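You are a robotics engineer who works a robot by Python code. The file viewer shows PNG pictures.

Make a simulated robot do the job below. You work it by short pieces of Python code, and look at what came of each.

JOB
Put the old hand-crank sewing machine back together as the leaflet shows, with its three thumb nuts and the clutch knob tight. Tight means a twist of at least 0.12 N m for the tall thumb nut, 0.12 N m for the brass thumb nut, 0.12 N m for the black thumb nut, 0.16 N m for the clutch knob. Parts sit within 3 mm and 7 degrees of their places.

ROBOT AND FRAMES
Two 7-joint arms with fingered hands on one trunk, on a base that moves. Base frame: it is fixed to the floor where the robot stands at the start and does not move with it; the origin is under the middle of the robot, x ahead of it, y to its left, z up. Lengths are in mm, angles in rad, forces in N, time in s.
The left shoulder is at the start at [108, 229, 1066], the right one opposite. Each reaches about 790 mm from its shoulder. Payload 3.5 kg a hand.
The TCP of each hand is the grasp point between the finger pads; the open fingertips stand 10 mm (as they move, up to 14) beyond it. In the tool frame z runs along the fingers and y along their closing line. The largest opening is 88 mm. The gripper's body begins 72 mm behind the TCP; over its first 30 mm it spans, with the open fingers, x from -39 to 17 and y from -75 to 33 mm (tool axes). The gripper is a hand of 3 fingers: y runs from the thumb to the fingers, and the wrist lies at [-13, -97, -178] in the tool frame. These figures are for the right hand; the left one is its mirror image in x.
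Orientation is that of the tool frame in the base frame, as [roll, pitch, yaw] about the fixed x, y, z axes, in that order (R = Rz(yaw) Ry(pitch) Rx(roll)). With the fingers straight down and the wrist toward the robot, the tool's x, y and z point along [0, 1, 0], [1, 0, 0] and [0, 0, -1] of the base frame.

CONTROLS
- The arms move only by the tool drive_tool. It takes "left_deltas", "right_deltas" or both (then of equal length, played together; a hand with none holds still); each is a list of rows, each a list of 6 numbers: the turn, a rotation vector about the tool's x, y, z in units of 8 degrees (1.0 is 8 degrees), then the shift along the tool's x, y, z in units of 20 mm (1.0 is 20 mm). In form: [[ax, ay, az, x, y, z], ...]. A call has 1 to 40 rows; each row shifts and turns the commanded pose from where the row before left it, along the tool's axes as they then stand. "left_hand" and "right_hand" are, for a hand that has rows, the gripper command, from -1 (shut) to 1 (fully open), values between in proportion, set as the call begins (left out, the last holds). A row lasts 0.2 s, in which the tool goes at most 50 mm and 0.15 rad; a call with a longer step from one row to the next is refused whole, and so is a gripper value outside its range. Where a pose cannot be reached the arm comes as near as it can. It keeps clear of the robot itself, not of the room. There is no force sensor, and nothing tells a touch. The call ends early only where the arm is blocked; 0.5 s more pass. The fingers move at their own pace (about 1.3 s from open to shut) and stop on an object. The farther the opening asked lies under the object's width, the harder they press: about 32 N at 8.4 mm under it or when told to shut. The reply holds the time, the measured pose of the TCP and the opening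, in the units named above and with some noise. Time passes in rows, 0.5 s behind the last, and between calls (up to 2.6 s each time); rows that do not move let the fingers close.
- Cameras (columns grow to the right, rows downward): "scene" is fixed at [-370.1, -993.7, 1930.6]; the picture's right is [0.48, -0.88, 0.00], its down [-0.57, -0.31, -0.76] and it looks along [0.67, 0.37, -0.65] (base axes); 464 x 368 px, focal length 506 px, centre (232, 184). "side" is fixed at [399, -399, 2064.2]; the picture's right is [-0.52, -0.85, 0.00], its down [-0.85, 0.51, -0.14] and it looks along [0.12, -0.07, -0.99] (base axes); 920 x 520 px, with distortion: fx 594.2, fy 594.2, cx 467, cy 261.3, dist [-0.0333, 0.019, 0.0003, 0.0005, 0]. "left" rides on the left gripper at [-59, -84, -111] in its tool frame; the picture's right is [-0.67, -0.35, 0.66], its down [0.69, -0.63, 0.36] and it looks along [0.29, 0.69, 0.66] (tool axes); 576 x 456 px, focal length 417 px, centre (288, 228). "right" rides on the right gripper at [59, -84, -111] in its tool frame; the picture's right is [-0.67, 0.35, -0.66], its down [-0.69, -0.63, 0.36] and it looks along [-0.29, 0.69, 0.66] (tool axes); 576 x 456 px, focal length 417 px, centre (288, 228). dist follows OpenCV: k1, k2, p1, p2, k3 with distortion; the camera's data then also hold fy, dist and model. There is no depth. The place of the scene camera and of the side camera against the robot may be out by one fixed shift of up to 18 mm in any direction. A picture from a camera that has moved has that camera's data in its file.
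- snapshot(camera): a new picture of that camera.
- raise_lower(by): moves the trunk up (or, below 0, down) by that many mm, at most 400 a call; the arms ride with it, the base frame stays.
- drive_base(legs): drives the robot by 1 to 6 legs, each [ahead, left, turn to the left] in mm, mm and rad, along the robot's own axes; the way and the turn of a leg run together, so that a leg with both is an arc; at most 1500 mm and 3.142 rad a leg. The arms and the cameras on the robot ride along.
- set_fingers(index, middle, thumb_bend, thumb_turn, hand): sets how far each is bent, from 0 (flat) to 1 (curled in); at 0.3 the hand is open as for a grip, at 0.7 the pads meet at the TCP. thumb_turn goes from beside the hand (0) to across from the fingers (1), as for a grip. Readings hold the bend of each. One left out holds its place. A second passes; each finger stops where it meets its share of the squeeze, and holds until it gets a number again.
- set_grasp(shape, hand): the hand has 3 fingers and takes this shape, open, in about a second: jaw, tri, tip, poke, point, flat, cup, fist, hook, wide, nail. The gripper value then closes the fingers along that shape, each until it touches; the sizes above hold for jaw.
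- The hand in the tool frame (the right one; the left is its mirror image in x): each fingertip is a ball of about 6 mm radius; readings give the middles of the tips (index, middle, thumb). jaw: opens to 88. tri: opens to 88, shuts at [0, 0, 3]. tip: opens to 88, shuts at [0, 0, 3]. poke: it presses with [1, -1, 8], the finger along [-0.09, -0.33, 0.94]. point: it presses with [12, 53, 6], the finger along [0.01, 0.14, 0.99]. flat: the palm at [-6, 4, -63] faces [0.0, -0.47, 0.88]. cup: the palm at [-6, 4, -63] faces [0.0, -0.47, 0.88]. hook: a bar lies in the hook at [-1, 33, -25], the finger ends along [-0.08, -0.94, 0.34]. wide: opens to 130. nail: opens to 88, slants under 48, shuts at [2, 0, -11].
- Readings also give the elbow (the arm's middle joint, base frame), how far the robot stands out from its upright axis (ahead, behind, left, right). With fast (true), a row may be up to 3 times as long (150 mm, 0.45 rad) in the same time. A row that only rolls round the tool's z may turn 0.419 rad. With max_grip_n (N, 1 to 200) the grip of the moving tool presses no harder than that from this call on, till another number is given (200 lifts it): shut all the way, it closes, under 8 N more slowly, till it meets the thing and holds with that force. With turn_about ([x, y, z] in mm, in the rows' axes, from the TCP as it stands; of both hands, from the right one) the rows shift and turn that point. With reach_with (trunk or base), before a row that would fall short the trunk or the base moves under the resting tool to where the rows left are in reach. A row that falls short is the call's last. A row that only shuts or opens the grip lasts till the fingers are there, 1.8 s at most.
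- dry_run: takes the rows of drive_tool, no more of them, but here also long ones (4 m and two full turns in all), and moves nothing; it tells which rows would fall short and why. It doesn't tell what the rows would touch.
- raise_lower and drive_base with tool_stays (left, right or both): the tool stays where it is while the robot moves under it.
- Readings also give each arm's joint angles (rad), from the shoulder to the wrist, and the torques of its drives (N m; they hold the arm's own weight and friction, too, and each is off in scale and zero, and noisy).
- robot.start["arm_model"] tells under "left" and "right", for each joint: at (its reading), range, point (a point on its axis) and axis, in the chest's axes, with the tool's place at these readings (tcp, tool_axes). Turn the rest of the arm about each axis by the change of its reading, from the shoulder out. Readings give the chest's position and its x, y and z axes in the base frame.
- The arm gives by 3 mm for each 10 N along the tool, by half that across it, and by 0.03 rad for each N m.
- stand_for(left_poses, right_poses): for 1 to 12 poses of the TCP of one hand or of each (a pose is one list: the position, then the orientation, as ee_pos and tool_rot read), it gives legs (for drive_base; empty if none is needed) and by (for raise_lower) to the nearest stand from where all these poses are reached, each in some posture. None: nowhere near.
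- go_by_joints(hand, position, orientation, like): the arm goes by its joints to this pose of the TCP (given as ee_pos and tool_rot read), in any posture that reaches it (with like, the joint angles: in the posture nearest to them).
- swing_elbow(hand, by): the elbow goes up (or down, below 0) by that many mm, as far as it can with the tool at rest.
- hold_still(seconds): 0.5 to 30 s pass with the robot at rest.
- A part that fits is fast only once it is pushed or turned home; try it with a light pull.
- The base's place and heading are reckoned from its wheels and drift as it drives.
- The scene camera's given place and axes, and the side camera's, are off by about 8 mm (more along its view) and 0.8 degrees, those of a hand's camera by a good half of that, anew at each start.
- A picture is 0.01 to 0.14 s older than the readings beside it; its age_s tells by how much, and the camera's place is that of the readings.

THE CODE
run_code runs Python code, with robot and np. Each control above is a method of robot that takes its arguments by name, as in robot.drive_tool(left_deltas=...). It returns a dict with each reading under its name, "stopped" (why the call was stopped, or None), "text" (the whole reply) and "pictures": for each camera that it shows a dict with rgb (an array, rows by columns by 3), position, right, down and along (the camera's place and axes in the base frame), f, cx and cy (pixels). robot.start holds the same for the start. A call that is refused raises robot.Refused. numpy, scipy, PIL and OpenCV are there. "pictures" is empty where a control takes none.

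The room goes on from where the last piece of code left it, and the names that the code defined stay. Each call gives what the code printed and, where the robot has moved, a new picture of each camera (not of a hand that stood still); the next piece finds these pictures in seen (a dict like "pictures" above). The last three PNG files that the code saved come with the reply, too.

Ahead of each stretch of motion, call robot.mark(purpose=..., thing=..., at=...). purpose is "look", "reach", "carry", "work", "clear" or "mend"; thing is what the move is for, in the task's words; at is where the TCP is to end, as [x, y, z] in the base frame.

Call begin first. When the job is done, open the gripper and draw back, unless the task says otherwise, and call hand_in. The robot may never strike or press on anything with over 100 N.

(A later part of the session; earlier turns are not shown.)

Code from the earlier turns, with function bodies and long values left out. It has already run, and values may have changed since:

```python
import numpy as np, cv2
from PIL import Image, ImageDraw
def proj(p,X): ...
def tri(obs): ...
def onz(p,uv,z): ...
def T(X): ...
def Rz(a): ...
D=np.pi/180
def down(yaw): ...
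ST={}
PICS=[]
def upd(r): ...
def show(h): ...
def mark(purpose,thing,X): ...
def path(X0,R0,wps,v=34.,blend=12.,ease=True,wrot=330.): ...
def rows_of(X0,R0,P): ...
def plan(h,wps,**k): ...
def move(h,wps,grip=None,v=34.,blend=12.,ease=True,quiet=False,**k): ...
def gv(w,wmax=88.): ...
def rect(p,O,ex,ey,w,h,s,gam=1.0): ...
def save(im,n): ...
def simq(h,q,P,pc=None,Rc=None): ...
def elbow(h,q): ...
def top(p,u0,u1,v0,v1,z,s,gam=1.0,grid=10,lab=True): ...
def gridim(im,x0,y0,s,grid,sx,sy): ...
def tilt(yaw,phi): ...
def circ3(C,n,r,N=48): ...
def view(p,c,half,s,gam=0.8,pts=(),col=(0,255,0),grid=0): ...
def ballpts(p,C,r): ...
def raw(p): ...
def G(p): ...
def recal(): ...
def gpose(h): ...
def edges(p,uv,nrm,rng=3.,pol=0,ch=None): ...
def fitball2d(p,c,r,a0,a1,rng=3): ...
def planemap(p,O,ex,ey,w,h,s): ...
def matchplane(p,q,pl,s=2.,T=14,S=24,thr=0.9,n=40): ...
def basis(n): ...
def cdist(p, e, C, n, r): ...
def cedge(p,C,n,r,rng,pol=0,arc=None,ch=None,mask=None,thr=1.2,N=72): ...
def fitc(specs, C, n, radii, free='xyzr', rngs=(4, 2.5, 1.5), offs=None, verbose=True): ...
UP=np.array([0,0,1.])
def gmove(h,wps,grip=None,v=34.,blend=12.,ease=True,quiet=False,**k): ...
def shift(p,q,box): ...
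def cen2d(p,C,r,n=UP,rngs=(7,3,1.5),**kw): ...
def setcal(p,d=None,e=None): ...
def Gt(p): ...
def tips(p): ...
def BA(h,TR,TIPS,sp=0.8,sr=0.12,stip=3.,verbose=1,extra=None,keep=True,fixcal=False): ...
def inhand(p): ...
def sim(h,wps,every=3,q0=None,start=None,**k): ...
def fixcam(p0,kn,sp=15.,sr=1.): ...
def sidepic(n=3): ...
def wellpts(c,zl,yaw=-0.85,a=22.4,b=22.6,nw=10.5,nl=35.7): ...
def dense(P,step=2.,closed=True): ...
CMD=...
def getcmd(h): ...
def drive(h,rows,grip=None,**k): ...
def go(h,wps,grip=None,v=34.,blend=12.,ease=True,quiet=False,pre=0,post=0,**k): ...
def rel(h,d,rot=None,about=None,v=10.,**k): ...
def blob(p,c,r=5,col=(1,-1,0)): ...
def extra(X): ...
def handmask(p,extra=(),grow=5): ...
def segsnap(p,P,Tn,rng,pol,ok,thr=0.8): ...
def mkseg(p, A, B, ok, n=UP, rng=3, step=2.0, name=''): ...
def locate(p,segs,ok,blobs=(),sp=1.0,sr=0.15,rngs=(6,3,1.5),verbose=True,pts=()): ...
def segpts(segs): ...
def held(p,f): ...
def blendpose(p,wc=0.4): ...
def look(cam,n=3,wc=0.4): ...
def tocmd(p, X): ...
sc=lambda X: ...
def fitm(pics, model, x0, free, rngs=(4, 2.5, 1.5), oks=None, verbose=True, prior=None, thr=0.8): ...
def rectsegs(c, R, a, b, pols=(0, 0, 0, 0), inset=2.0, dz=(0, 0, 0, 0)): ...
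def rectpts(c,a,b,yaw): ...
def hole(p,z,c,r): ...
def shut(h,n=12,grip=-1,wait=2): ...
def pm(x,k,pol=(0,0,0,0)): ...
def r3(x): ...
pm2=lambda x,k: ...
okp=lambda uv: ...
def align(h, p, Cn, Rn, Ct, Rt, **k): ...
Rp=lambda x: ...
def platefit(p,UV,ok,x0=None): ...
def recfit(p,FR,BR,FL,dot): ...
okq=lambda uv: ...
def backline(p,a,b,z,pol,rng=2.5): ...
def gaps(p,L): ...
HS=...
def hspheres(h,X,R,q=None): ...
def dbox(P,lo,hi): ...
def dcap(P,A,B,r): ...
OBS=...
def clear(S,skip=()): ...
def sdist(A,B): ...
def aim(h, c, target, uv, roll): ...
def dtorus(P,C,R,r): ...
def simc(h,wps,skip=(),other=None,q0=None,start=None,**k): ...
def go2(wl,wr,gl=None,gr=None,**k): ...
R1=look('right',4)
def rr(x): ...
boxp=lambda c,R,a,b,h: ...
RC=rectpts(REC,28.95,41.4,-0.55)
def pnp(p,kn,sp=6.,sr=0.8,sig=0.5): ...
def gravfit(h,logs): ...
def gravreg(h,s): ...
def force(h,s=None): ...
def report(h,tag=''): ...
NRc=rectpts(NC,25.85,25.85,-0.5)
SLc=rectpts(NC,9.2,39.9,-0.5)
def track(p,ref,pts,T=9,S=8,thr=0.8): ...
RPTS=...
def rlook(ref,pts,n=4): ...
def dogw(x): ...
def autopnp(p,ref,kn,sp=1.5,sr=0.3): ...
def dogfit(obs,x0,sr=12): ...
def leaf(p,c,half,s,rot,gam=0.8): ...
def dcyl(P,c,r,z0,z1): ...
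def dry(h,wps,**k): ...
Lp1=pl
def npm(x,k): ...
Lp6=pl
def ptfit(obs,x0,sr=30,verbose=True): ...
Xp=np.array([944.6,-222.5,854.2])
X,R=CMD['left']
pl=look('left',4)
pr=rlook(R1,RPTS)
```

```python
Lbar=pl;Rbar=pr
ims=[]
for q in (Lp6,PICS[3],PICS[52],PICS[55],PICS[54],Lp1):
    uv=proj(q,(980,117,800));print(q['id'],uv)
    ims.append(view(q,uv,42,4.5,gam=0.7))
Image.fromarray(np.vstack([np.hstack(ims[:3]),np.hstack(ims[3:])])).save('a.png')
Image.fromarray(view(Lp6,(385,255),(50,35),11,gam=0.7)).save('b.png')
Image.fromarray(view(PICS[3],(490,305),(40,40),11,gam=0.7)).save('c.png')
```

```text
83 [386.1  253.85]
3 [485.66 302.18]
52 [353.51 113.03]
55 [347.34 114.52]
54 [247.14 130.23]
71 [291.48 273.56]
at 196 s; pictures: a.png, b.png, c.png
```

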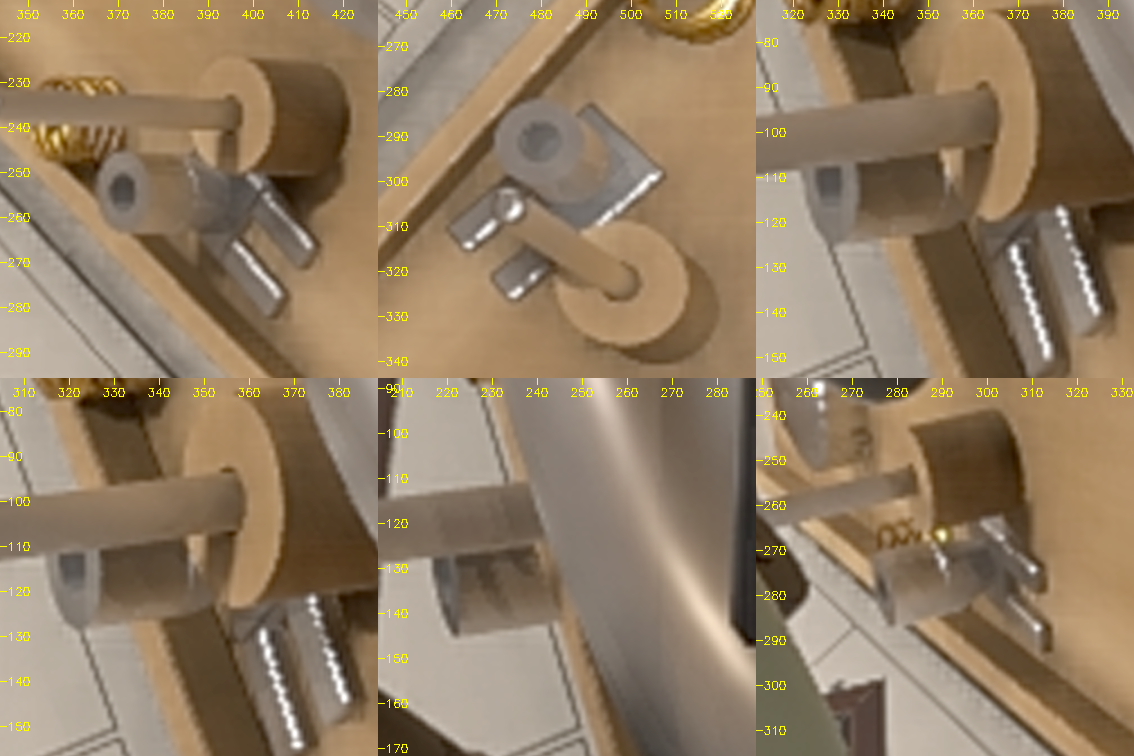

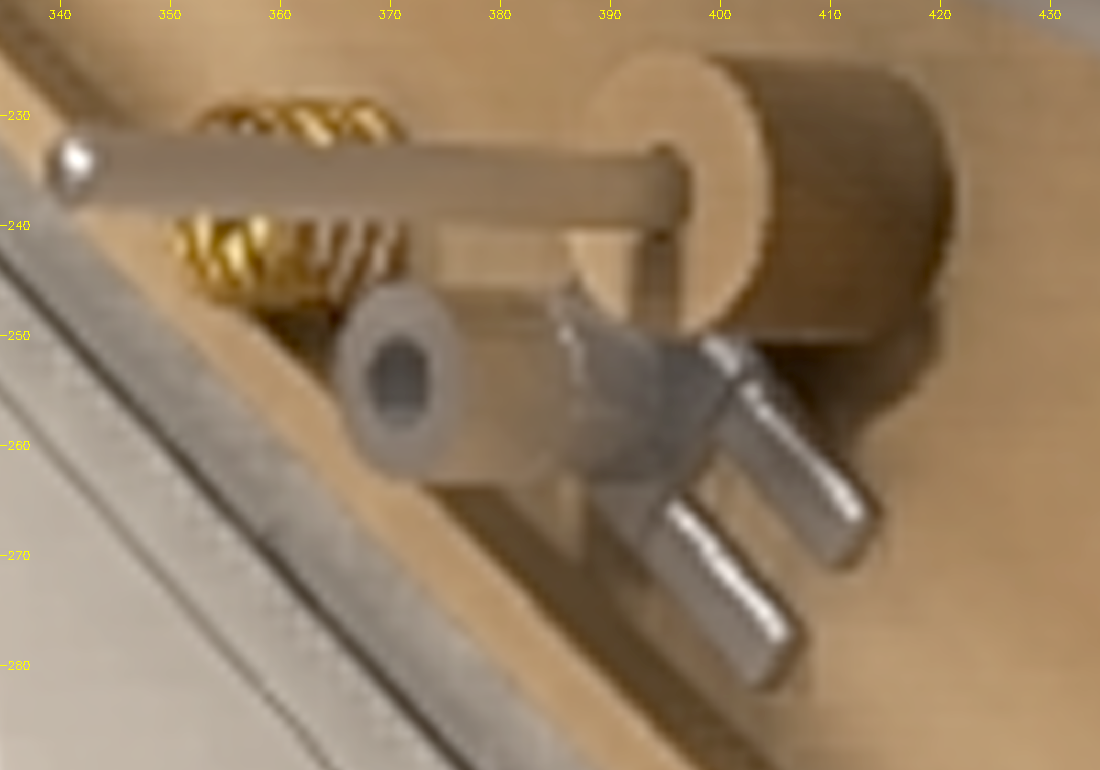

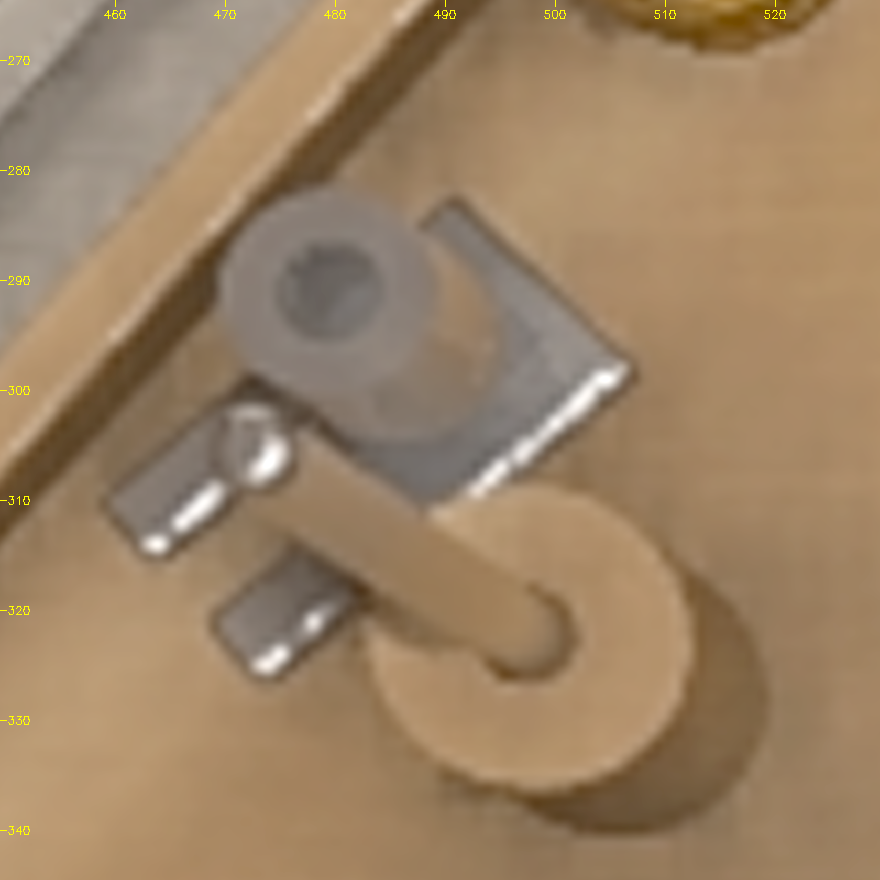

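```python
A,B,C2=Lp6,PICS[3],PICS[52]
print('socket',tri([(A,(370.7,254)),(B,(479.5,291)),(C2,(328.3,111))]))
print('pin top',tri([(A,(341.3,235)),(B,(472.5,305.5))]))
print('stand',tri([(A,(395.3,237)),(B,(497.7,322.3)),(C2,(362.5,96.5))]))
f=fitc([(B,0,{}),(A,0,{})],tri([(A,(370.7,254)),(B,(479.5,291))])[0],UP,[7],free='xyzr',rngs=(2,1.5))
f2=fitc([(B,0,{'pol':1}),(A,0,{'pol':1})],f['C'],UP,[3.2],free='r',rngs=(2,1.5))
for uv in [(458.7,310.3),(463.7,314.3),(468.7,321),(473.7,325.3),(491,282.3),(506.3,298.3)]: print(uv,onz(B,uv,791.7).round(1))
for uv in [(402.5,282.3),(406,277.5),(409.5,271.3),(413,266.5),(395,264)]: print(uv,onz(A,uv,791.7).round(1))
```

```text
socket (array([983.08, 112.94, 810.16]), array([0.26, 0.87, 0.68]))
pin top (array([963.62, 122.24, 849.17]), array([0.42, 0.42]))
stand (array([963.19, 121.91, 803.97]), array([0.47, 0.81, 0.88]))
C [983.68 113.53 810.43] n  r [6.59] o  N [67, 67] med 0.33
C [983.68 113.53 810.43] n  r [3.15] o  N [72, 68] med 0.15
(458.7, 310.3) [994.  134.  791.7]
(463.7, 314.3) [989.3 133.8 791.7]
(468.7, 321) [983.5 135.1 791.7]
(473.7, 325.3) [978.9 135.1 791.7]
(491, 282.3) [990.  103.7 791.7]
(506.3, 298.3) [974.8 106.3 791.7]
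(402.5, 282.3) [992.9 134.2 791.7]
(406, 277.5) [988.  135.2 791.7]
(409.5, 271.3) [982.4 135.7 791.7]
(413, 266.5) [977.7 136.7 791.7]
(395, 264) [986.1 121.  791.7]
at 196 s; pictures: none, as the robot has not moved
```

```python
OBS['pin']=lambda P:dcyl(P,(963.4,122),2.5,789,850);OBS['stand']=lambda P:dcyl(P,(963.3,122),10,789,804)
OBS['fpin']=lambda P:np.minimum(dcap(P,(944,-193,965),(944,-183,965),3),dcap(P,(944,-193,1034.5),(944,-178,1034.5),3.5))
def clr(h,P,keys,off=0): return {k:float(min((OBS[k](hspheres(h,X+off,R)[:,:3])-HS[:,3]).min() for X,R in P).round(1)) for k in keys}
Cf=np.array([983.6,113.4,810.4]);Rg_=down(-97.7)
X,R=CMD['left']
Xh=np.array([983,113.4,862.])
W=[(X+[0,5,7],R),((944,-170,872),R),((930,-100,900),tilt(-30,-15)),((950,10,915),tilt(-80,8)),(Xh+[-3,-10,25],Rg_),(Xh,Rg_)]
P,Qq=simc('left',W,other=hspheres('right',*CMD['right']))
print(clr('left',P,('pbar','nbar','head','fpin','pin','leaflet')))
for (X_,R_),q in list(zip(P,Qq))[::3]: print(X_.round(),q)
P2,Q2=simc('left',[(Cf-[0,0,8],Rg_)],start=(Xh,Rg_),q0=Qq[-1]);print(clr('left',P2,('pin','stand','leaflet','rail')))
Xd=np.array([880,-160,868.])
P3,Q3=simc('left',[(Xh+[0,0,20],Rg_),((945,0,915),down(-75)),((890,-120,905),down(-15)),(Xd+[0,0,15],down(-0.5)),(Xd,down(-0.5))],start=(Cf-[0,0,8],Rg_),q0=Q2[-1]);print(clr('left',P3,('head','fpin','pbar')))
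for phi in (-55,-65):
    P4,Q4=simc('left',[(Xd,tilt(-0.5,phi)),((958,-165,872),tilt(-0.5,phi)),((958.5,-218,872),tilt(-0.5,phi)),((958.5,-218,888),tilt(-0.5,phi))],start=(Xd,down(-0.5)),q0=Q3[-1]);print(clr('left',P4,('head','fpin','pbar','nbar','bed','base')))
```

```text
left rows 23 maxerr 0.2 dq 0.23 margin [0.81 0.88 0.04 0.6  2.02 1.86 0.39] q [ 1.9   0.84 -2.51  1.31 -0.06  1.01  0.79] elb [ 803.  247. 1237.]
   clear [(-3.7, 'bed', 1, 0), (14.0, 'pin', 1, 22)] other 98
{'pbar': 8.3, 'nbar': 19.5, 'head': 9.1, 'fpin': 12.1, 'pin': 14.0, 'leaflet': 66.0}
[ 943. -214.  859.] [ 1.55  0.48 -1.7   1.7   0.66 -0.94  2.62]
[ 941. -154.  878.] [ 1.63  0.68 -1.77  1.86  0.68 -0.82  2.46]
[ 934. -118.  893.] [ 1.84  0.75 -1.95  1.9   0.8  -0.59  2.12]
[933. -83. 902.] [ 2.    0.78 -2.14  1.91  0.8  -0.35  1.78]
[940. -47. 907.] [ 2.09  0.81 -2.29  1.89  0.65 -0.1   1.52]
[946. -12. 912.] [ 2.15  0.84 -2.4   1.86  0.45  0.12  1.31]
[960.  42. 906.] [ 2.12  0.87 -2.5   1.7   0.18  0.5   1.07]
[982. 110. 871.] [ 1.93  0.85 -2.52  1.33 -0.06  1.    0.81]
left rows 4 maxerr 0.1 dq 0.06 margin [1.08 1.18 0.06 1.16 2.81 1.86 2.21] q [ 1.74  0.77 -2.46  1.19 -0.03  0.98  0.74] elb [ 814.  242. 1188.]
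   clear [(10.9, 'pin', 1, 1), (1.7, 'tspring', 0, 3)] 
{'pin': 10.9, 'stand': 3.8, 'leaflet': 39.8, 'rail': 3.7}
left rows 22 maxerr 0.1 dq 0.17 margin [0.78 0.63 0.04 0.45 1.45 1.66 0.35] q [ 2.12  0.23 -2.07  1.84  1.39 -1.2   2.66] elb [ 802.   43. 1261.]
   clear [(6.1, 'stand', 1, 0), (11.0, 'pin', 1, 1), (5.0, 'bed', 0, 21)] 
{'head': 19.3, 'fpin': 33.1, 'pbar': 60.2}
left rows 16 maxerr 0.2 dq 0.14 margin [0.85 0.64 0.5  0.45 1.51 1.67 0.03] q [ 1.43  0.56 -1.63  1.7   0.22 -0.72  2.93] elb [ 819.  196. 1094.]
   clear [(5.0, 'bed', 0, 0), (1.8, 'pbar', 1, 15)] 
{'head': 12.6, 'fpin': 18.9, 'pbar': 1.8, 'nbar': 5.2, 'bed': 5.0, 'base': 25.0}
left rows 18 maxerr 0.2 dq 0.14 margin [0.85 0.64 0.5  0.45 1.51 1.67 0.03] q [ 1.22  0.57 -1.46  1.67 -0.04 -0.6   2.96] elb [ 797.  215. 1039.]
   clear [(5.0, 'bed', 0, 0), (1.8, 'pbar', 1, 17)] 
{'head': 21.2, 'fpin': 33.4, 'pbar': 1.8, 'nbar': 7.6, 'bed': 5.0, 'base': 25.0}
at 196 s; pictures: none, as the robot has not moved
```

```python
Rg_=down(-119)
X,R=CMD['left']
Xh=np.array([982,113.4,868.])
W=[(X+[0,5,7],R),((944,-170,872),R),((930,-100,900),tilt(-32,-15)),((950,10,915),tilt(-88,8)),(Xh+[-3,-10,20],Rg_),(Xh,Rg_)]
P,Qq=simc('left',W,other=hspheres('right',*CMD['right']))
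print(clr('left',P,('pbar','nbar','head','fpin','pin','leaflet')))
P2,Q2=simc('left',[(Cf-[0,0,7],Rg_)],start=(Xh,Rg_),q0=Qq[-1]);print(clr('left',P2,('pin','stand','leaflet','rail')))
Xd=np.array([880,-162,868.])
P3,Q3=simc('left',[(Xh+[0,0,20],Rg_),((945,0,915),down(-90)),((890,-120,905),down(-35)),(Xd+[0,0,15],down(-22)),(Xd,down(-22))],start=(Cf-[0,0,8],Rg_),q0=Q2[-1]);print(clr('left',P3,('head','fpin','pbar')))
for phi in (-60,):
    Rr_=tilt(-22,phi)
    P4,Q4=simc('left',[(Xd,Rr_),((958,-175,872),Rr_),((958.5,-218,872),Rr_),((958.5,-218,888),Rr_)],start=(Xd,down(-22)),q0=Q3[-1]);print(clr('left',P4,('head','fpin','pbar','nbar','bed','base')))
if max(np.abs(np.diff(Qq,axis=0)).max(),0)<0.35:
    mark('reach','presser foot',Cf-[0,0,7])
    go('left',W)
    upd(robot.set_grasp(shape='tip',hand='left'))
    pl=look('left',4);Lf1=pl
    Image.fromarray(view(pl,proj(pl,Cf-[0,0,10]),70,6,gam=0.7,pts=[circ3(Cf,UP,6.6)])).save('a.png')
```

```text
left rows 26 maxerr 0.2 dq 0.18 margin [0.82 0.88 0.09 0.61 2.03 1.51 0.39] q [ 1.86  0.76 -2.47  1.13 -0.31  1.35  0.52] elb [ 814.  227. 1220.]
   clear [(-3.7, 'bed', 1, 0), (19.0, 'pin', 0, 25)] other 98
{'pbar': 8.4, 'nbar': 19.6, 'head': 9.1, 'fpin': 12.1, 'pin': 19.0, 'leaflet': 54.2}
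left rows 4 maxerr 0.1 dq 0.07 margin [1.13 1.07 0.1  0.94 2.55 1.52 2.49] q [ 1.69  0.67 -2.44  0.97 -0.29  1.33  0.47] elb [ 822.  217. 1165.]
   clear [(12.9, 'pin', 0, 1), (0.2, 'rail', 1, 3)] 
{'pin': 12.3, 'stand': 5.8, 'leaflet': 24.9, 'rail': 0.2}
left rows 22 maxerr 0.2 dq 0.15 margin [0.79 0.74 0.09 0.48 1.76 1.51 0.63] q [ 2.08  0.34 -2.08  1.91  1.08 -0.99  2.37] elb [ 812.   77. 1260.]
   clear [(7.7, 'rail', 1, 0), (13.0, 'pin', 0, 1), (18.5, 'head', 4, 19), (5.0, 'bed', 0, 21)] 
{'head': 14.5, 'fpin': 30.5, 'pbar': 50.8}
left rows 17 maxerr 0.1 dq 0.14 margin [0.9  0.76 0.49 0.55 1.81 1.89 0.48] q [ 1.39  0.58 -1.59  1.46  0.1   0.01  2.52] elb [ 816.  203. 1085.]
   clear [(5.0, 'bed', 0, 0), (1.8, 'pbar', 1, 16)] 
{'head': 15.6, 'fpin': 28.6, 'pbar': 1.8, 'nbar': 7.7, 'bed': 5.0, 'base': 25.0}
left t 202.2 cmd [982.  113.4 868. ] rd [ 2.4 -0.3  0.4] G [ 2.5 -0.5 -1.2] rot [-0.1 -0.2  0.1] w 50.4 F [0.6 1.5 1.8] t567 [ 0.28 -0.04  0.04]
     elb [ 806.  255. 1205.] q [ 1.75  0.86 -2.19  1.14 -0.6   1.36  0.67]
at 203 s; pictures: scene, left, side, a.png
```

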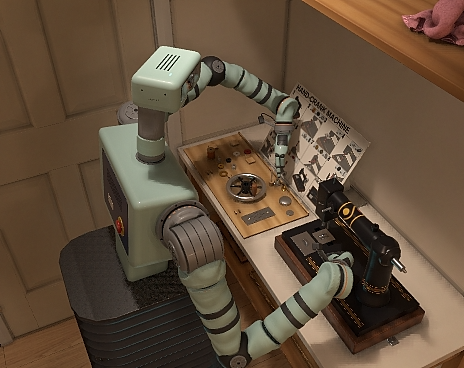

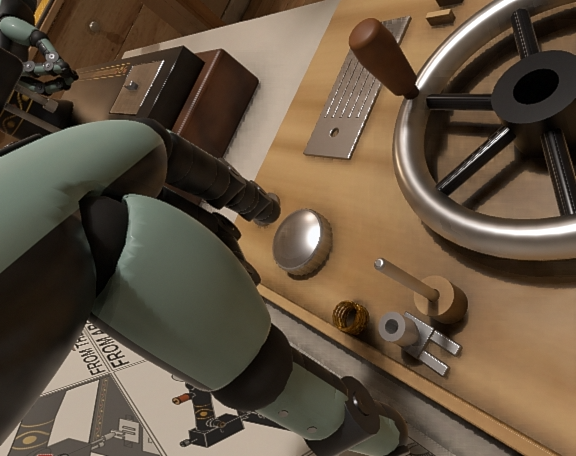

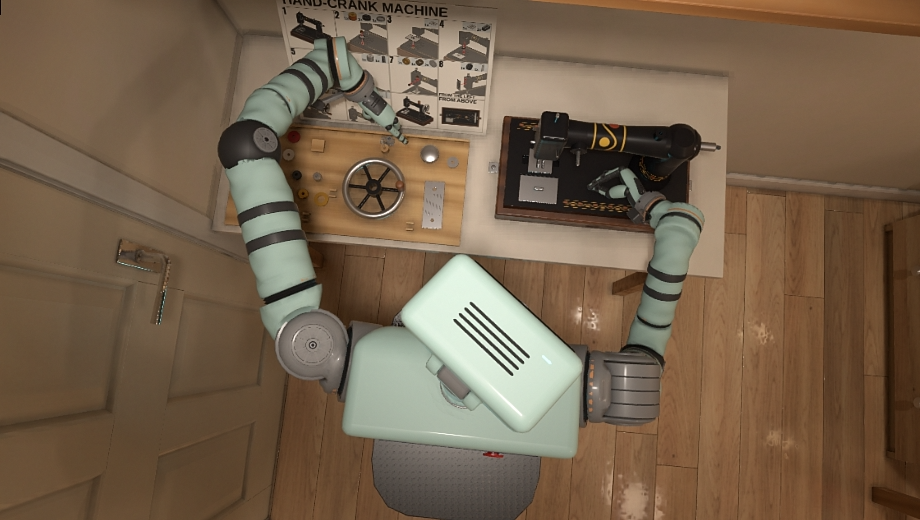

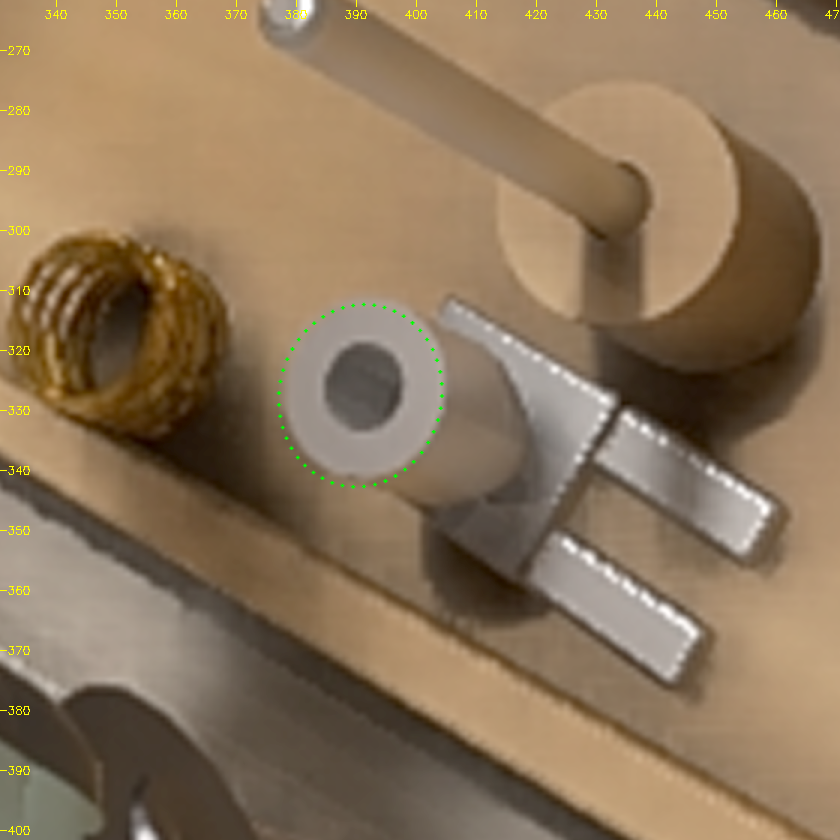

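```python
p=Lf1
f=fitc([(p,0,{'pol':1})],Cf,UP,[3.15],free='xy',rngs=(3,1.5));f1=fitc([(p,0,{})],f['C'],UP,[6.6],free='xyr',rngs=(2,1.5))
T_=np.array([onz(p,uv,791.7) for uv in [(459.5,346.5),(454.3,354.5),(447.5,366.3),(442.7,375),(405.5,312),(433,328.3),(417.5,358)]]);print(T_.round(1))
d=T_[0]-T_[4];fy=np.degrees(np.arctan2(d[1],d[0]));d=T_[3]-T_[0];print(fy,np.degrees(np.arctan2(d[1],d[0]))+90)
print(onz(p,(347,316),801),onz(p,(334,316),801),onz(p,(360,316),801))
Cf=f['C']
Xg=tocmd(p,Cf+[0,0,-8.5]+[0,0,2.7]);print(Xg)
go('left',[(Xg+[0,0,45],Rg_),(Xg+[0,0,12],Rg_),(Xg,Rg_)],grip=gv(24),v=11)
pl=look('left',4);Lf2=pl;print(tips(pl),ST['left_fingertips'])
Image.fromarray(view(pl,(320,280),80,5,gam=0.7,pts=[circ3(Cf,UP,6.6)])).save('a.png')
```

```text
C [982.94 113.52 810.4 ] n  r [3.15] o  N [72] med 0.11
C [982.94 113.49 810.4 ] n  r [6.52] o  N [72] med 0.07
[[978.6 136.  791.7]
 [982.6 135.3 791.7]
 [988.4 134.6 791.7]
 [992.6 134.1 791.7]
 [974.5 106.5 791.7]
 [976.2 122.2 791.7]
 [991.2 120.9 791.7]]
82.1571608809921 82.21416158295291
[988.52  82.96 801.  ] [991.61  75.45 801.  ] [985.57  90.11 801.  ]
[981.54 113.84 804.79]
left t 205.0 cmd [981.5 113.8 804.8] rd [ 2.4 -2.2 -0.2] G [ 2.7 -0.9 -0.7] rot [-0.2 -0.1  0. ] w 21.7 F [0.2 1.2 1.6] t567 [ 0.24 -0.1   0.05]
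     elb [ 810.  245. 1157.] q [ 1.6   0.77 -2.16  1.   -0.59  1.32  0.61]
[array([974.87,  96.43, 799.42]), array([990.89, 111.49, 844.42]), array([992.75, 129.97, 801.99])] [[0.8, 18.4, 5.1], [7.6, -2.5, -39.9], [0.2, -19.6, 2.5]]
at 205 s; pictures: scene, left, side, a.png
```

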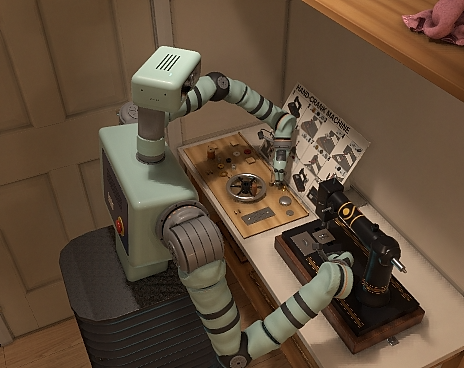

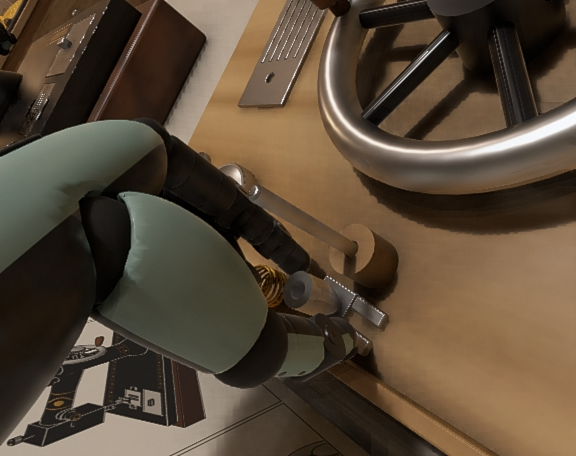

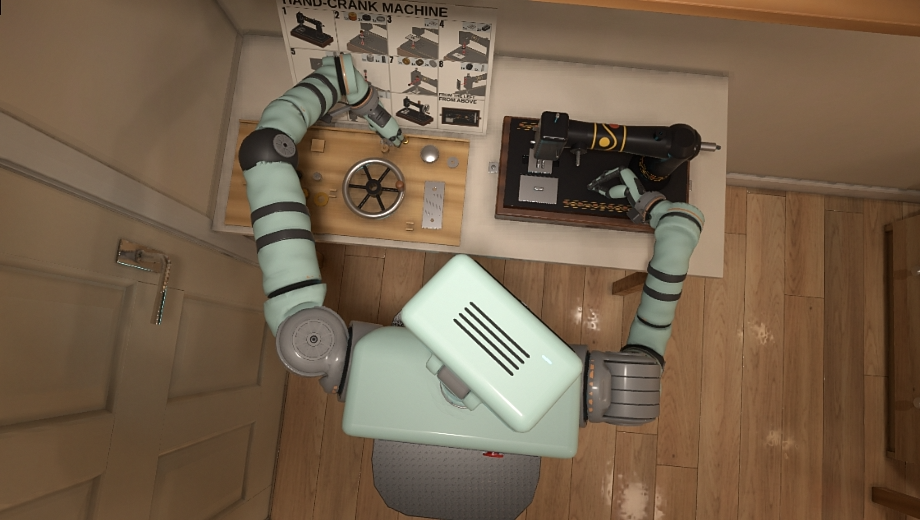

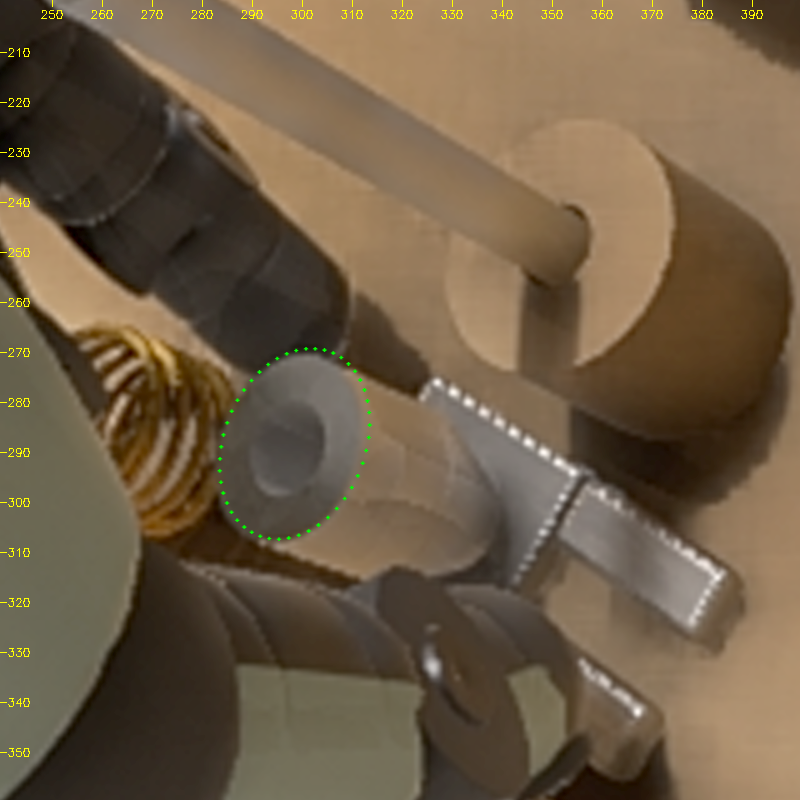

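```python
X,R=CMD['left']
drive('left',[[0,0,0]+list(R.T@[-0.8,0.4,-0.5]/20)]+[[0]*6]*3,-1,max_grip_n=12);print(ST['left_width'],ST['left_fingertips'])
Lf3=look('left',3)
mark('carry','presser foot',Xd)
X,R=CMD['left']
go('left',[(X+[0,0,65],R)],v=14)
pl=look('left',4);Lf4=pl
Image.fromarray(np.hstack([view(q,(330,295),60,4.5,gam=0.7) for q in (Lf3,Lf4)])).save('a.png')
```

```text
8.5 [[-1.6, 8.4, 2.7], [7.7, -2.4, -43.2], [-0.2, -9.0, 1.8]]
left t 208.2 cmd [980.7 114.2 869.3] rd [2.2 0.5 0.2] G [ 2.5  0.9 -1.8] rot [0.1 0.1 0.1] w 8.8 F [0.6 1.6 2. ] t567 [ 0.28  0.05 -0.05]
     elb [ 804.  259. 1204.] q [ 1.75  0.86 -2.17  1.13 -0.62  1.37  0.68]
at 208 s; pictures: scene, left, side, a.png
```

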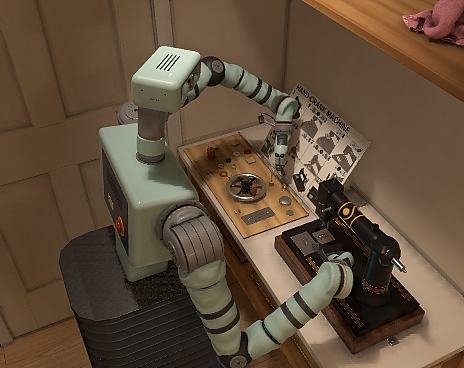

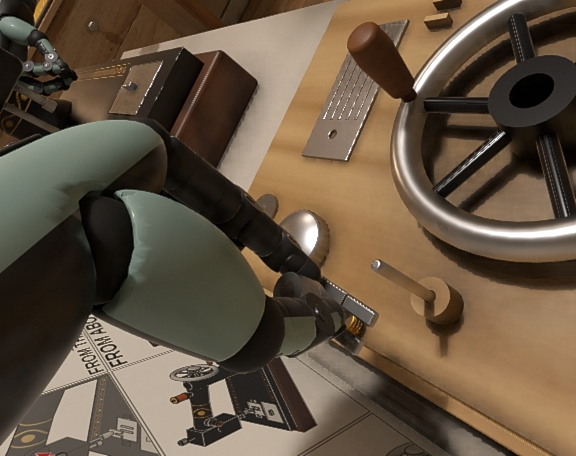

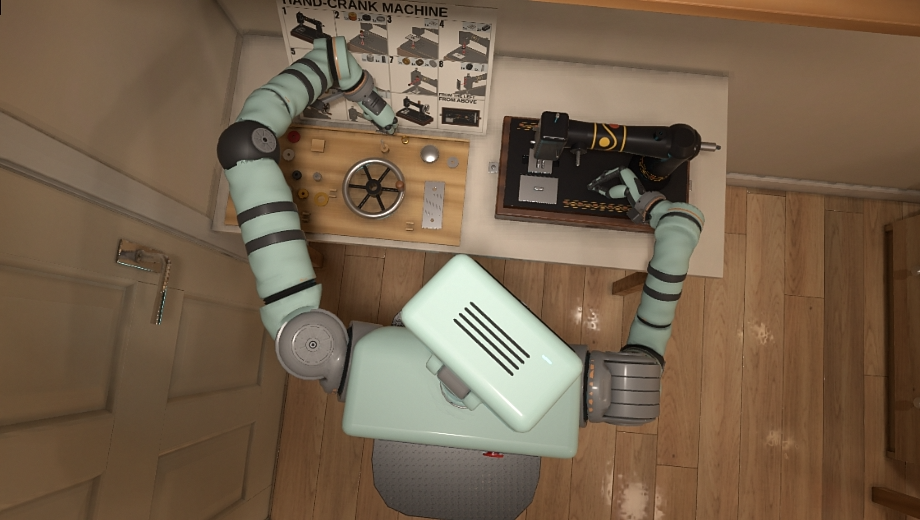

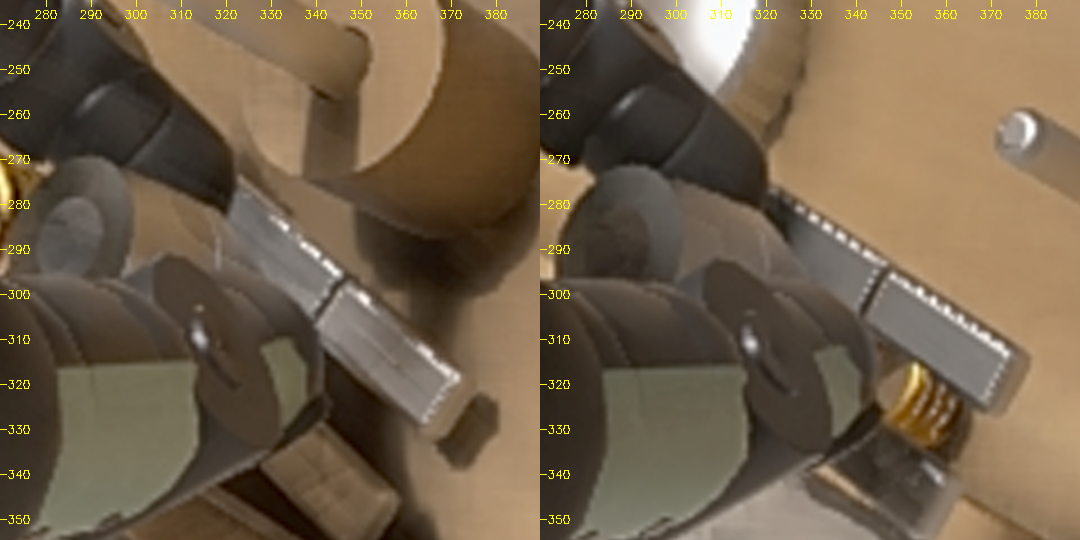

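```python
Rf0=Rz((fy-180)*D)   # foot frame: toes to -x, origin at the socket's top centre
FP={k:Rf0.T@(P_-Cf) for k,P_ in zip(('toeLo','toeLi','toeRi','toeRo','heelL','soleL','soleR'),T_)};print({k:v.round(1).tolist() for k,v in FP.items()})
def footfit(obs,x0,sr=30): return ptfit(obs,x0,sr)
q=inhand(Lf4)
Image.fromarray(view(Lf4,(325,305),(60,50),9,gam=0.5)).save('a.png')
Xt,Rt=Gt(Lf4)
ob=[(Lf4,FP['toeLo'],(374,313.5)),(Lf4,FP['toeLi'],(369,323.7)),(Lf4,FP['soleL'],(346.5,294)),(Lf4,FP['heelL'],(322,277)),(Lf4,(0,0,0),(287.5,288.5))]
x=ptfit(ob,np.r_[Cf+[0,0,65],0,0,fy-180],sr=15)
print(Rt.T@(x[:3]-Xt),Rt.T@Rp(x)[:,2],np.degrees(np.arctan2(Rp(x)[1,0],Rp(x)[0,0]))+180,Rt.T@(x[:3]-9*Rp(x)[:,2]-Xt),ST['left_fingertips'])
```

```text
{'toeLo': [-21.7, -7.4, -18.7], 'toeLi': [-21.5, -3.3, -18.7], 'toeRi': [-21.6, 2.5, -18.7], 'toeRo': [-21.7, 6.8, -18.7], 'heelL': [8.1, -7.4, -18.7], 'soleL': [-7.6, -7.9, -18.7], 'soleR': [-8.4, 7.2, -18.7]}
[983.7  112.66 876.54   4.01   5.38 -96.94] [ 0.2 -0.2 -1.3  0.4  1.4 -0.5 -0.3  0.2  0.1  0.1]
[ 2.32  0.99 -7.73] [ 0.06  0.09 -0.99] 82.89797430466432 [1.81 0.22 1.23] [[-1.4, 9.9, 3.6], [7.4, -2.9, -49.5], [-1.5, -10.2, 1.2]]
at 208 s; pictures: a.png
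```

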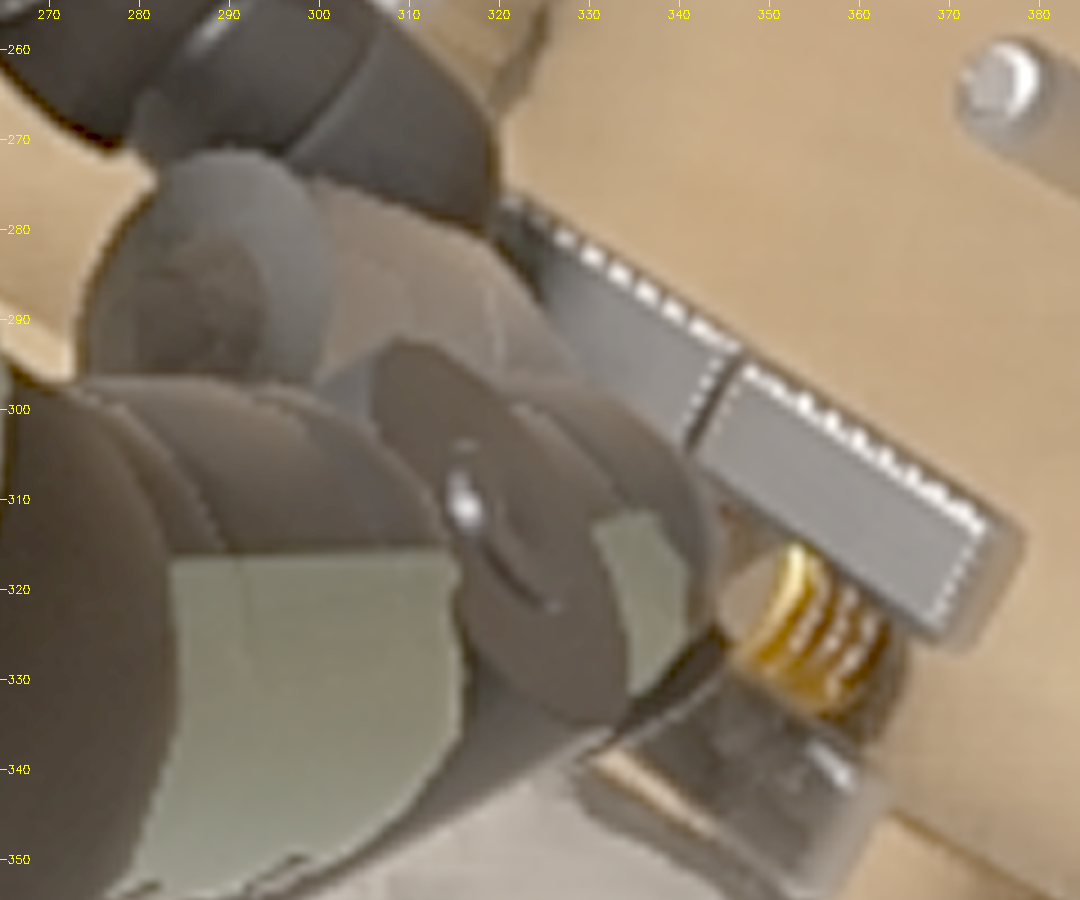

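```python
X,R=CMD['left'];Rd_=Rz((179.5-82.5)*D)
Rs_=Rd_@R
Xd=np.array([884,-166,867.6])
W=[(Xh+[-8,-30,22],Rz(8*D)@R),((945,0,905),Rz(30*D)@R),((892,-120,895),Rz(80*D)@R),(Xd+[0,0,12],Rs_),(Xd+[0,0,4.5],Rs_)]
P3,Q3=simc('left',W,v=30);print(clr('left',P3,('head','fpin','pbar','pin','crank')))
go('left',W,v=30)
pl=look('left',3);Lf5=pl
Image.fromarray(view(Lf5,(325,305),(60,50),9,gam=0.5)).save('a.png')
```

```text
left rows 21 maxerr 0.2 dq 0.15 margin [0.6  0.51 0.18 0.51 1.93 1.53 0.34] q [ 2.36  0.11 -2.35  1.88  0.93 -0.65  2.66] elb [ 764.    0. 1309.]
   clear [(21.7, 'pin', 1, 0), (24.8, 'bed', 0, 17), (8.8, 'head', 7, 20)] 
{'head': 8.8, 'fpin': 25.4, 'pbar': 45.1, 'pin': 21.7, 'crank': 87.4}
left t 213.4 cmd [ 884.  -166.   872.1] rd [ 0.6 -1.2  0.1] G [ 0.5  0.1 -1.4] rot [ 0.1 -0.2 -0.1] w 8.7 F [ 0.5 -0.6 -0.1] t567 [0.06 0.03 0.  ]
     elb [ 789.   42. 1292.] q [ 2.24  0.24 -2.21  1.9   1.04 -0.82  2.48]
at 213 s; pictures: scene, left, side, a.png
```

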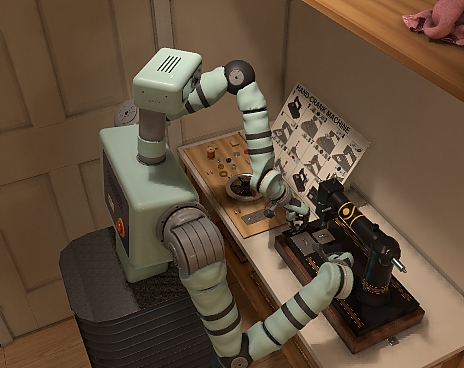

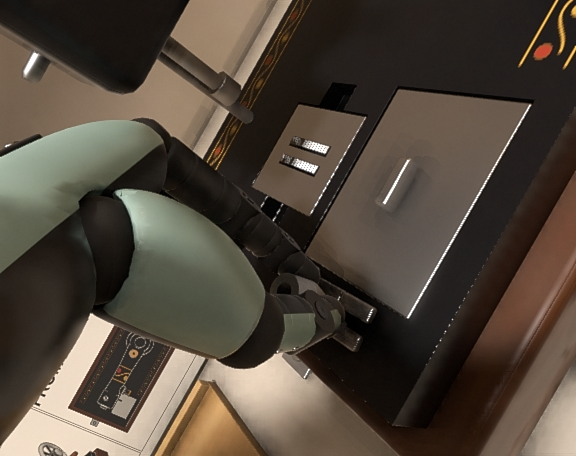

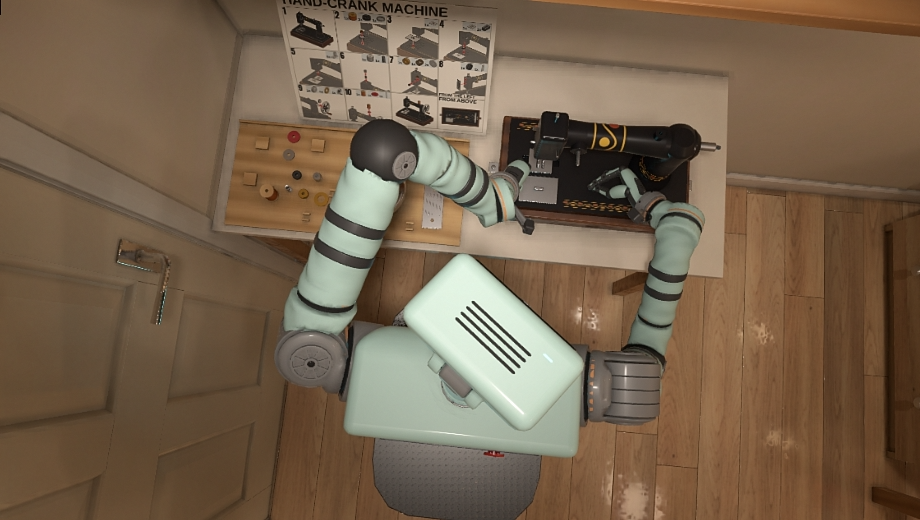

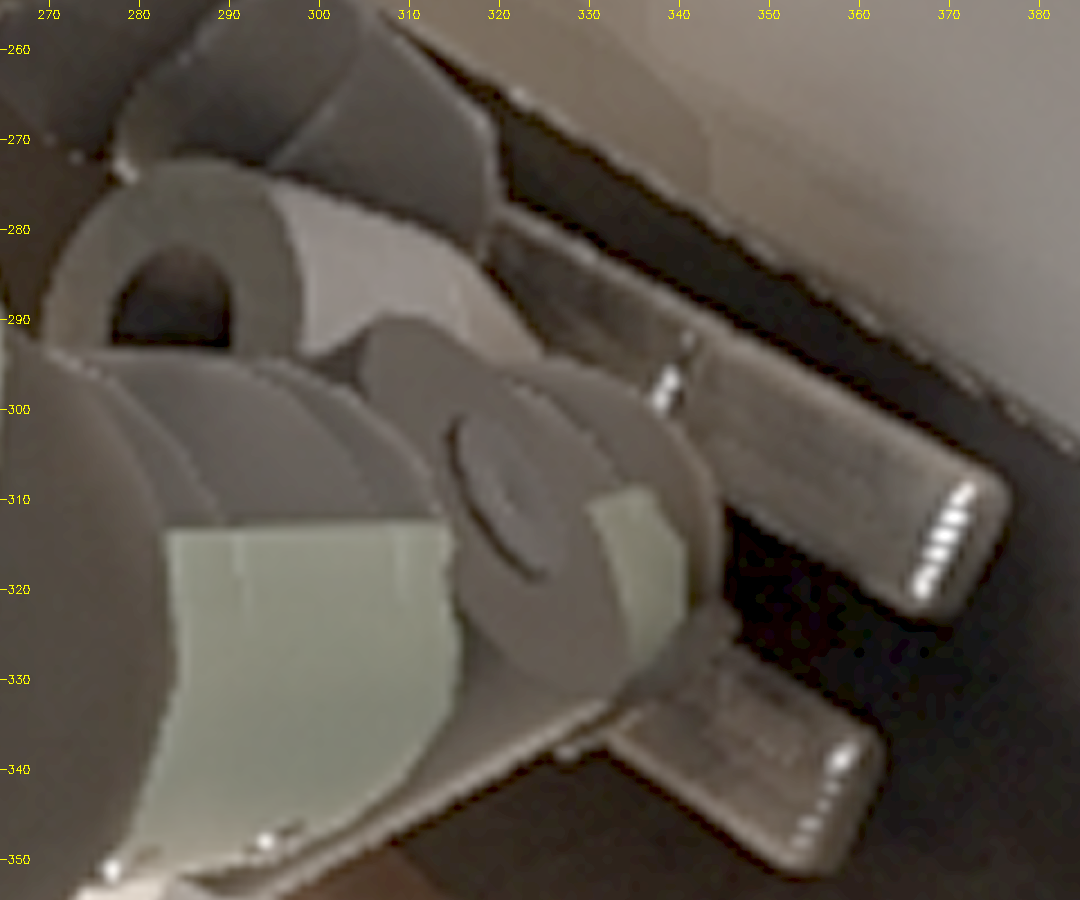

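```python
X,R=CMD['left']
go('left',[(X+[0,0,-5.5],R)],v=3)
drive('left',[[0]*6],gv(26));report('left')
pl=look('left',4);Lf6=pl
Image.fromarray(view(pl,(335,300),(65,60),8,gam=0.5)).save('a.png')
```

```text
left t 214.7 cmd [ 884.  -166.   866.6] rd [ 2.3 -1.6  0.6] G [2.3 0.2 0.4] rot [ 0.1 -0.1 -0.1] w 8.4 F [ 1.4 -2.1  2.6] t567 [ 0.44  0.29 -0.08]
left t 216.2 cmd [ 884.  -166.   866.6] rd [ 2.3 -1.9  0.6] G [ 2.4 -0.2  0.4] rot [ 0.1 -0.1 -0.1] w 28.1 F [-0.4  0.1  4.2] t567 [ 0.16  0.14 -0.03]
at 216 s; pictures: scene, left, side, a.png
```

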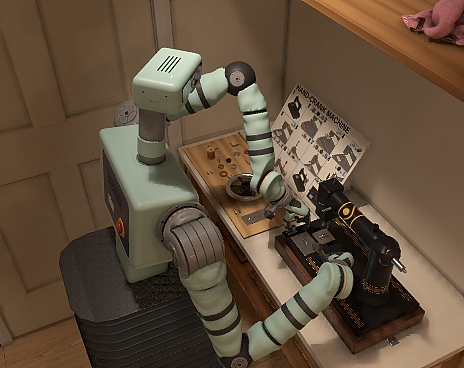

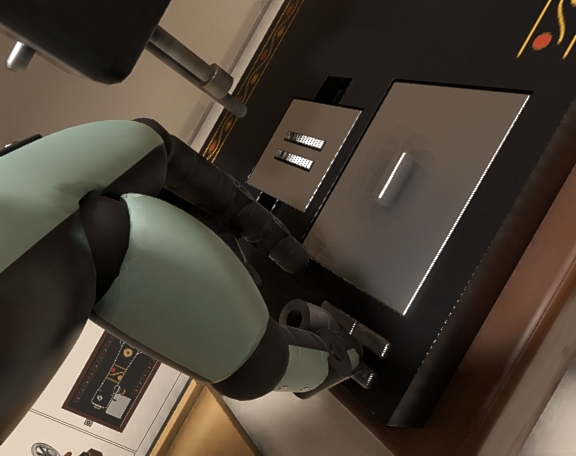

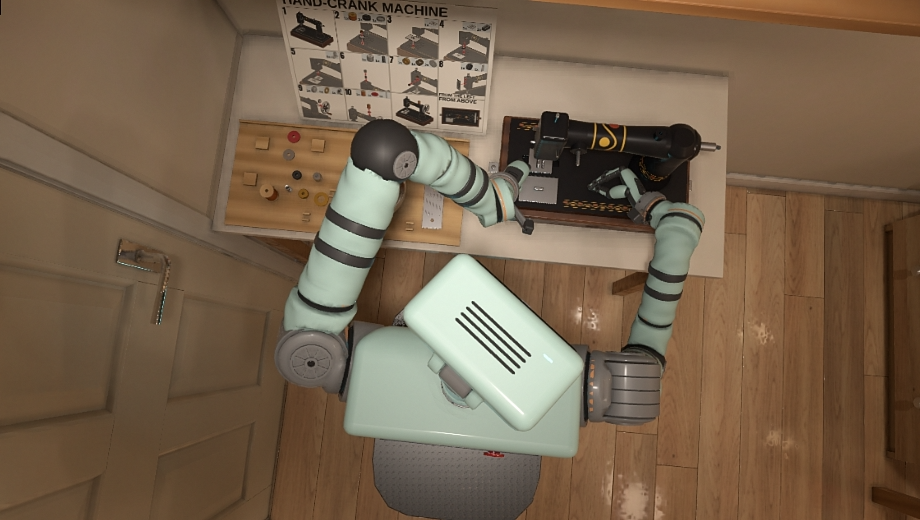

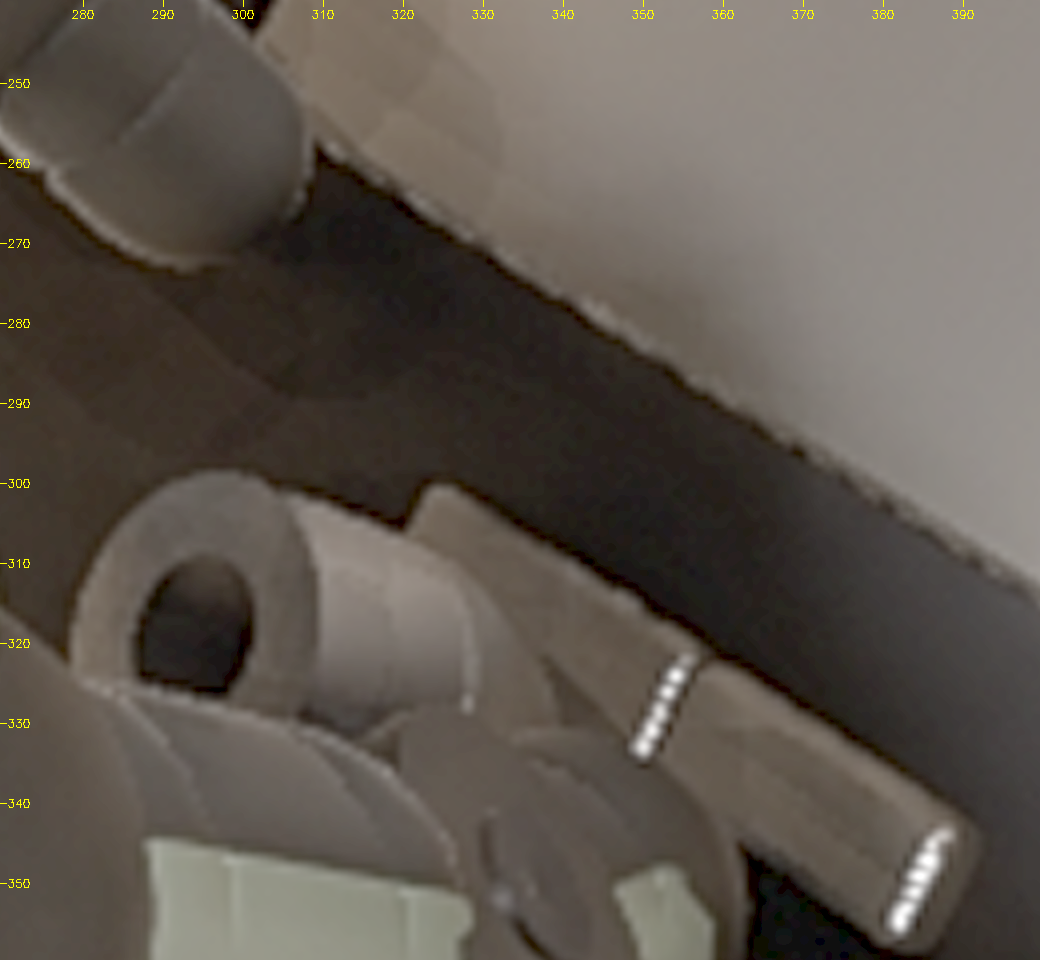

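```python
p=Lf6
Image.fromarray(view(p,(400,200),(150,140),3.3,gam=0.6,pts=[NRc,SLc,RC])).save('a.png')
ob=[(p,FP['toeLo'],(388,343)),(p,FP['toeLi'],(381.7,356.5)),(p,FP['soleL'],(356,321)),(p,FP['heelL'],(324,300)),(p,(0,0,0),(294,319.3))]
x=ptfit(ob,np.r_[878,-160,875.4,0,0,0],sr=5)
print(tips(p),Gt(p)[0])
print([onz(p,o[2],875.35+o[1][2]).round(1) for o in ob])
```

```text
[ 875.02 -158.98  877.73   -0.98   -1.04    0.86] [ 0.2  1.4 -0.2 -0.5  0.1 -0.5 -0.   0.2 -0.   0. ]
[array([ 903.38, -173.69,  863.37]), array([ 884.62, -158.7 ,  906.77]), array([ 863.08, -157.56,  865.16])] [ 885.41 -166.62  866.87]
[array([ 855.3, -167.1,  856.6]), array([ 854.9, -162.5,  856.6]), array([ 869.4, -166.8,  856.6]), array([ 885.9, -166.3,  856.6]), array([ 877.2, -158.4,  875.4])]
at 216 s; pictures: a.png
```

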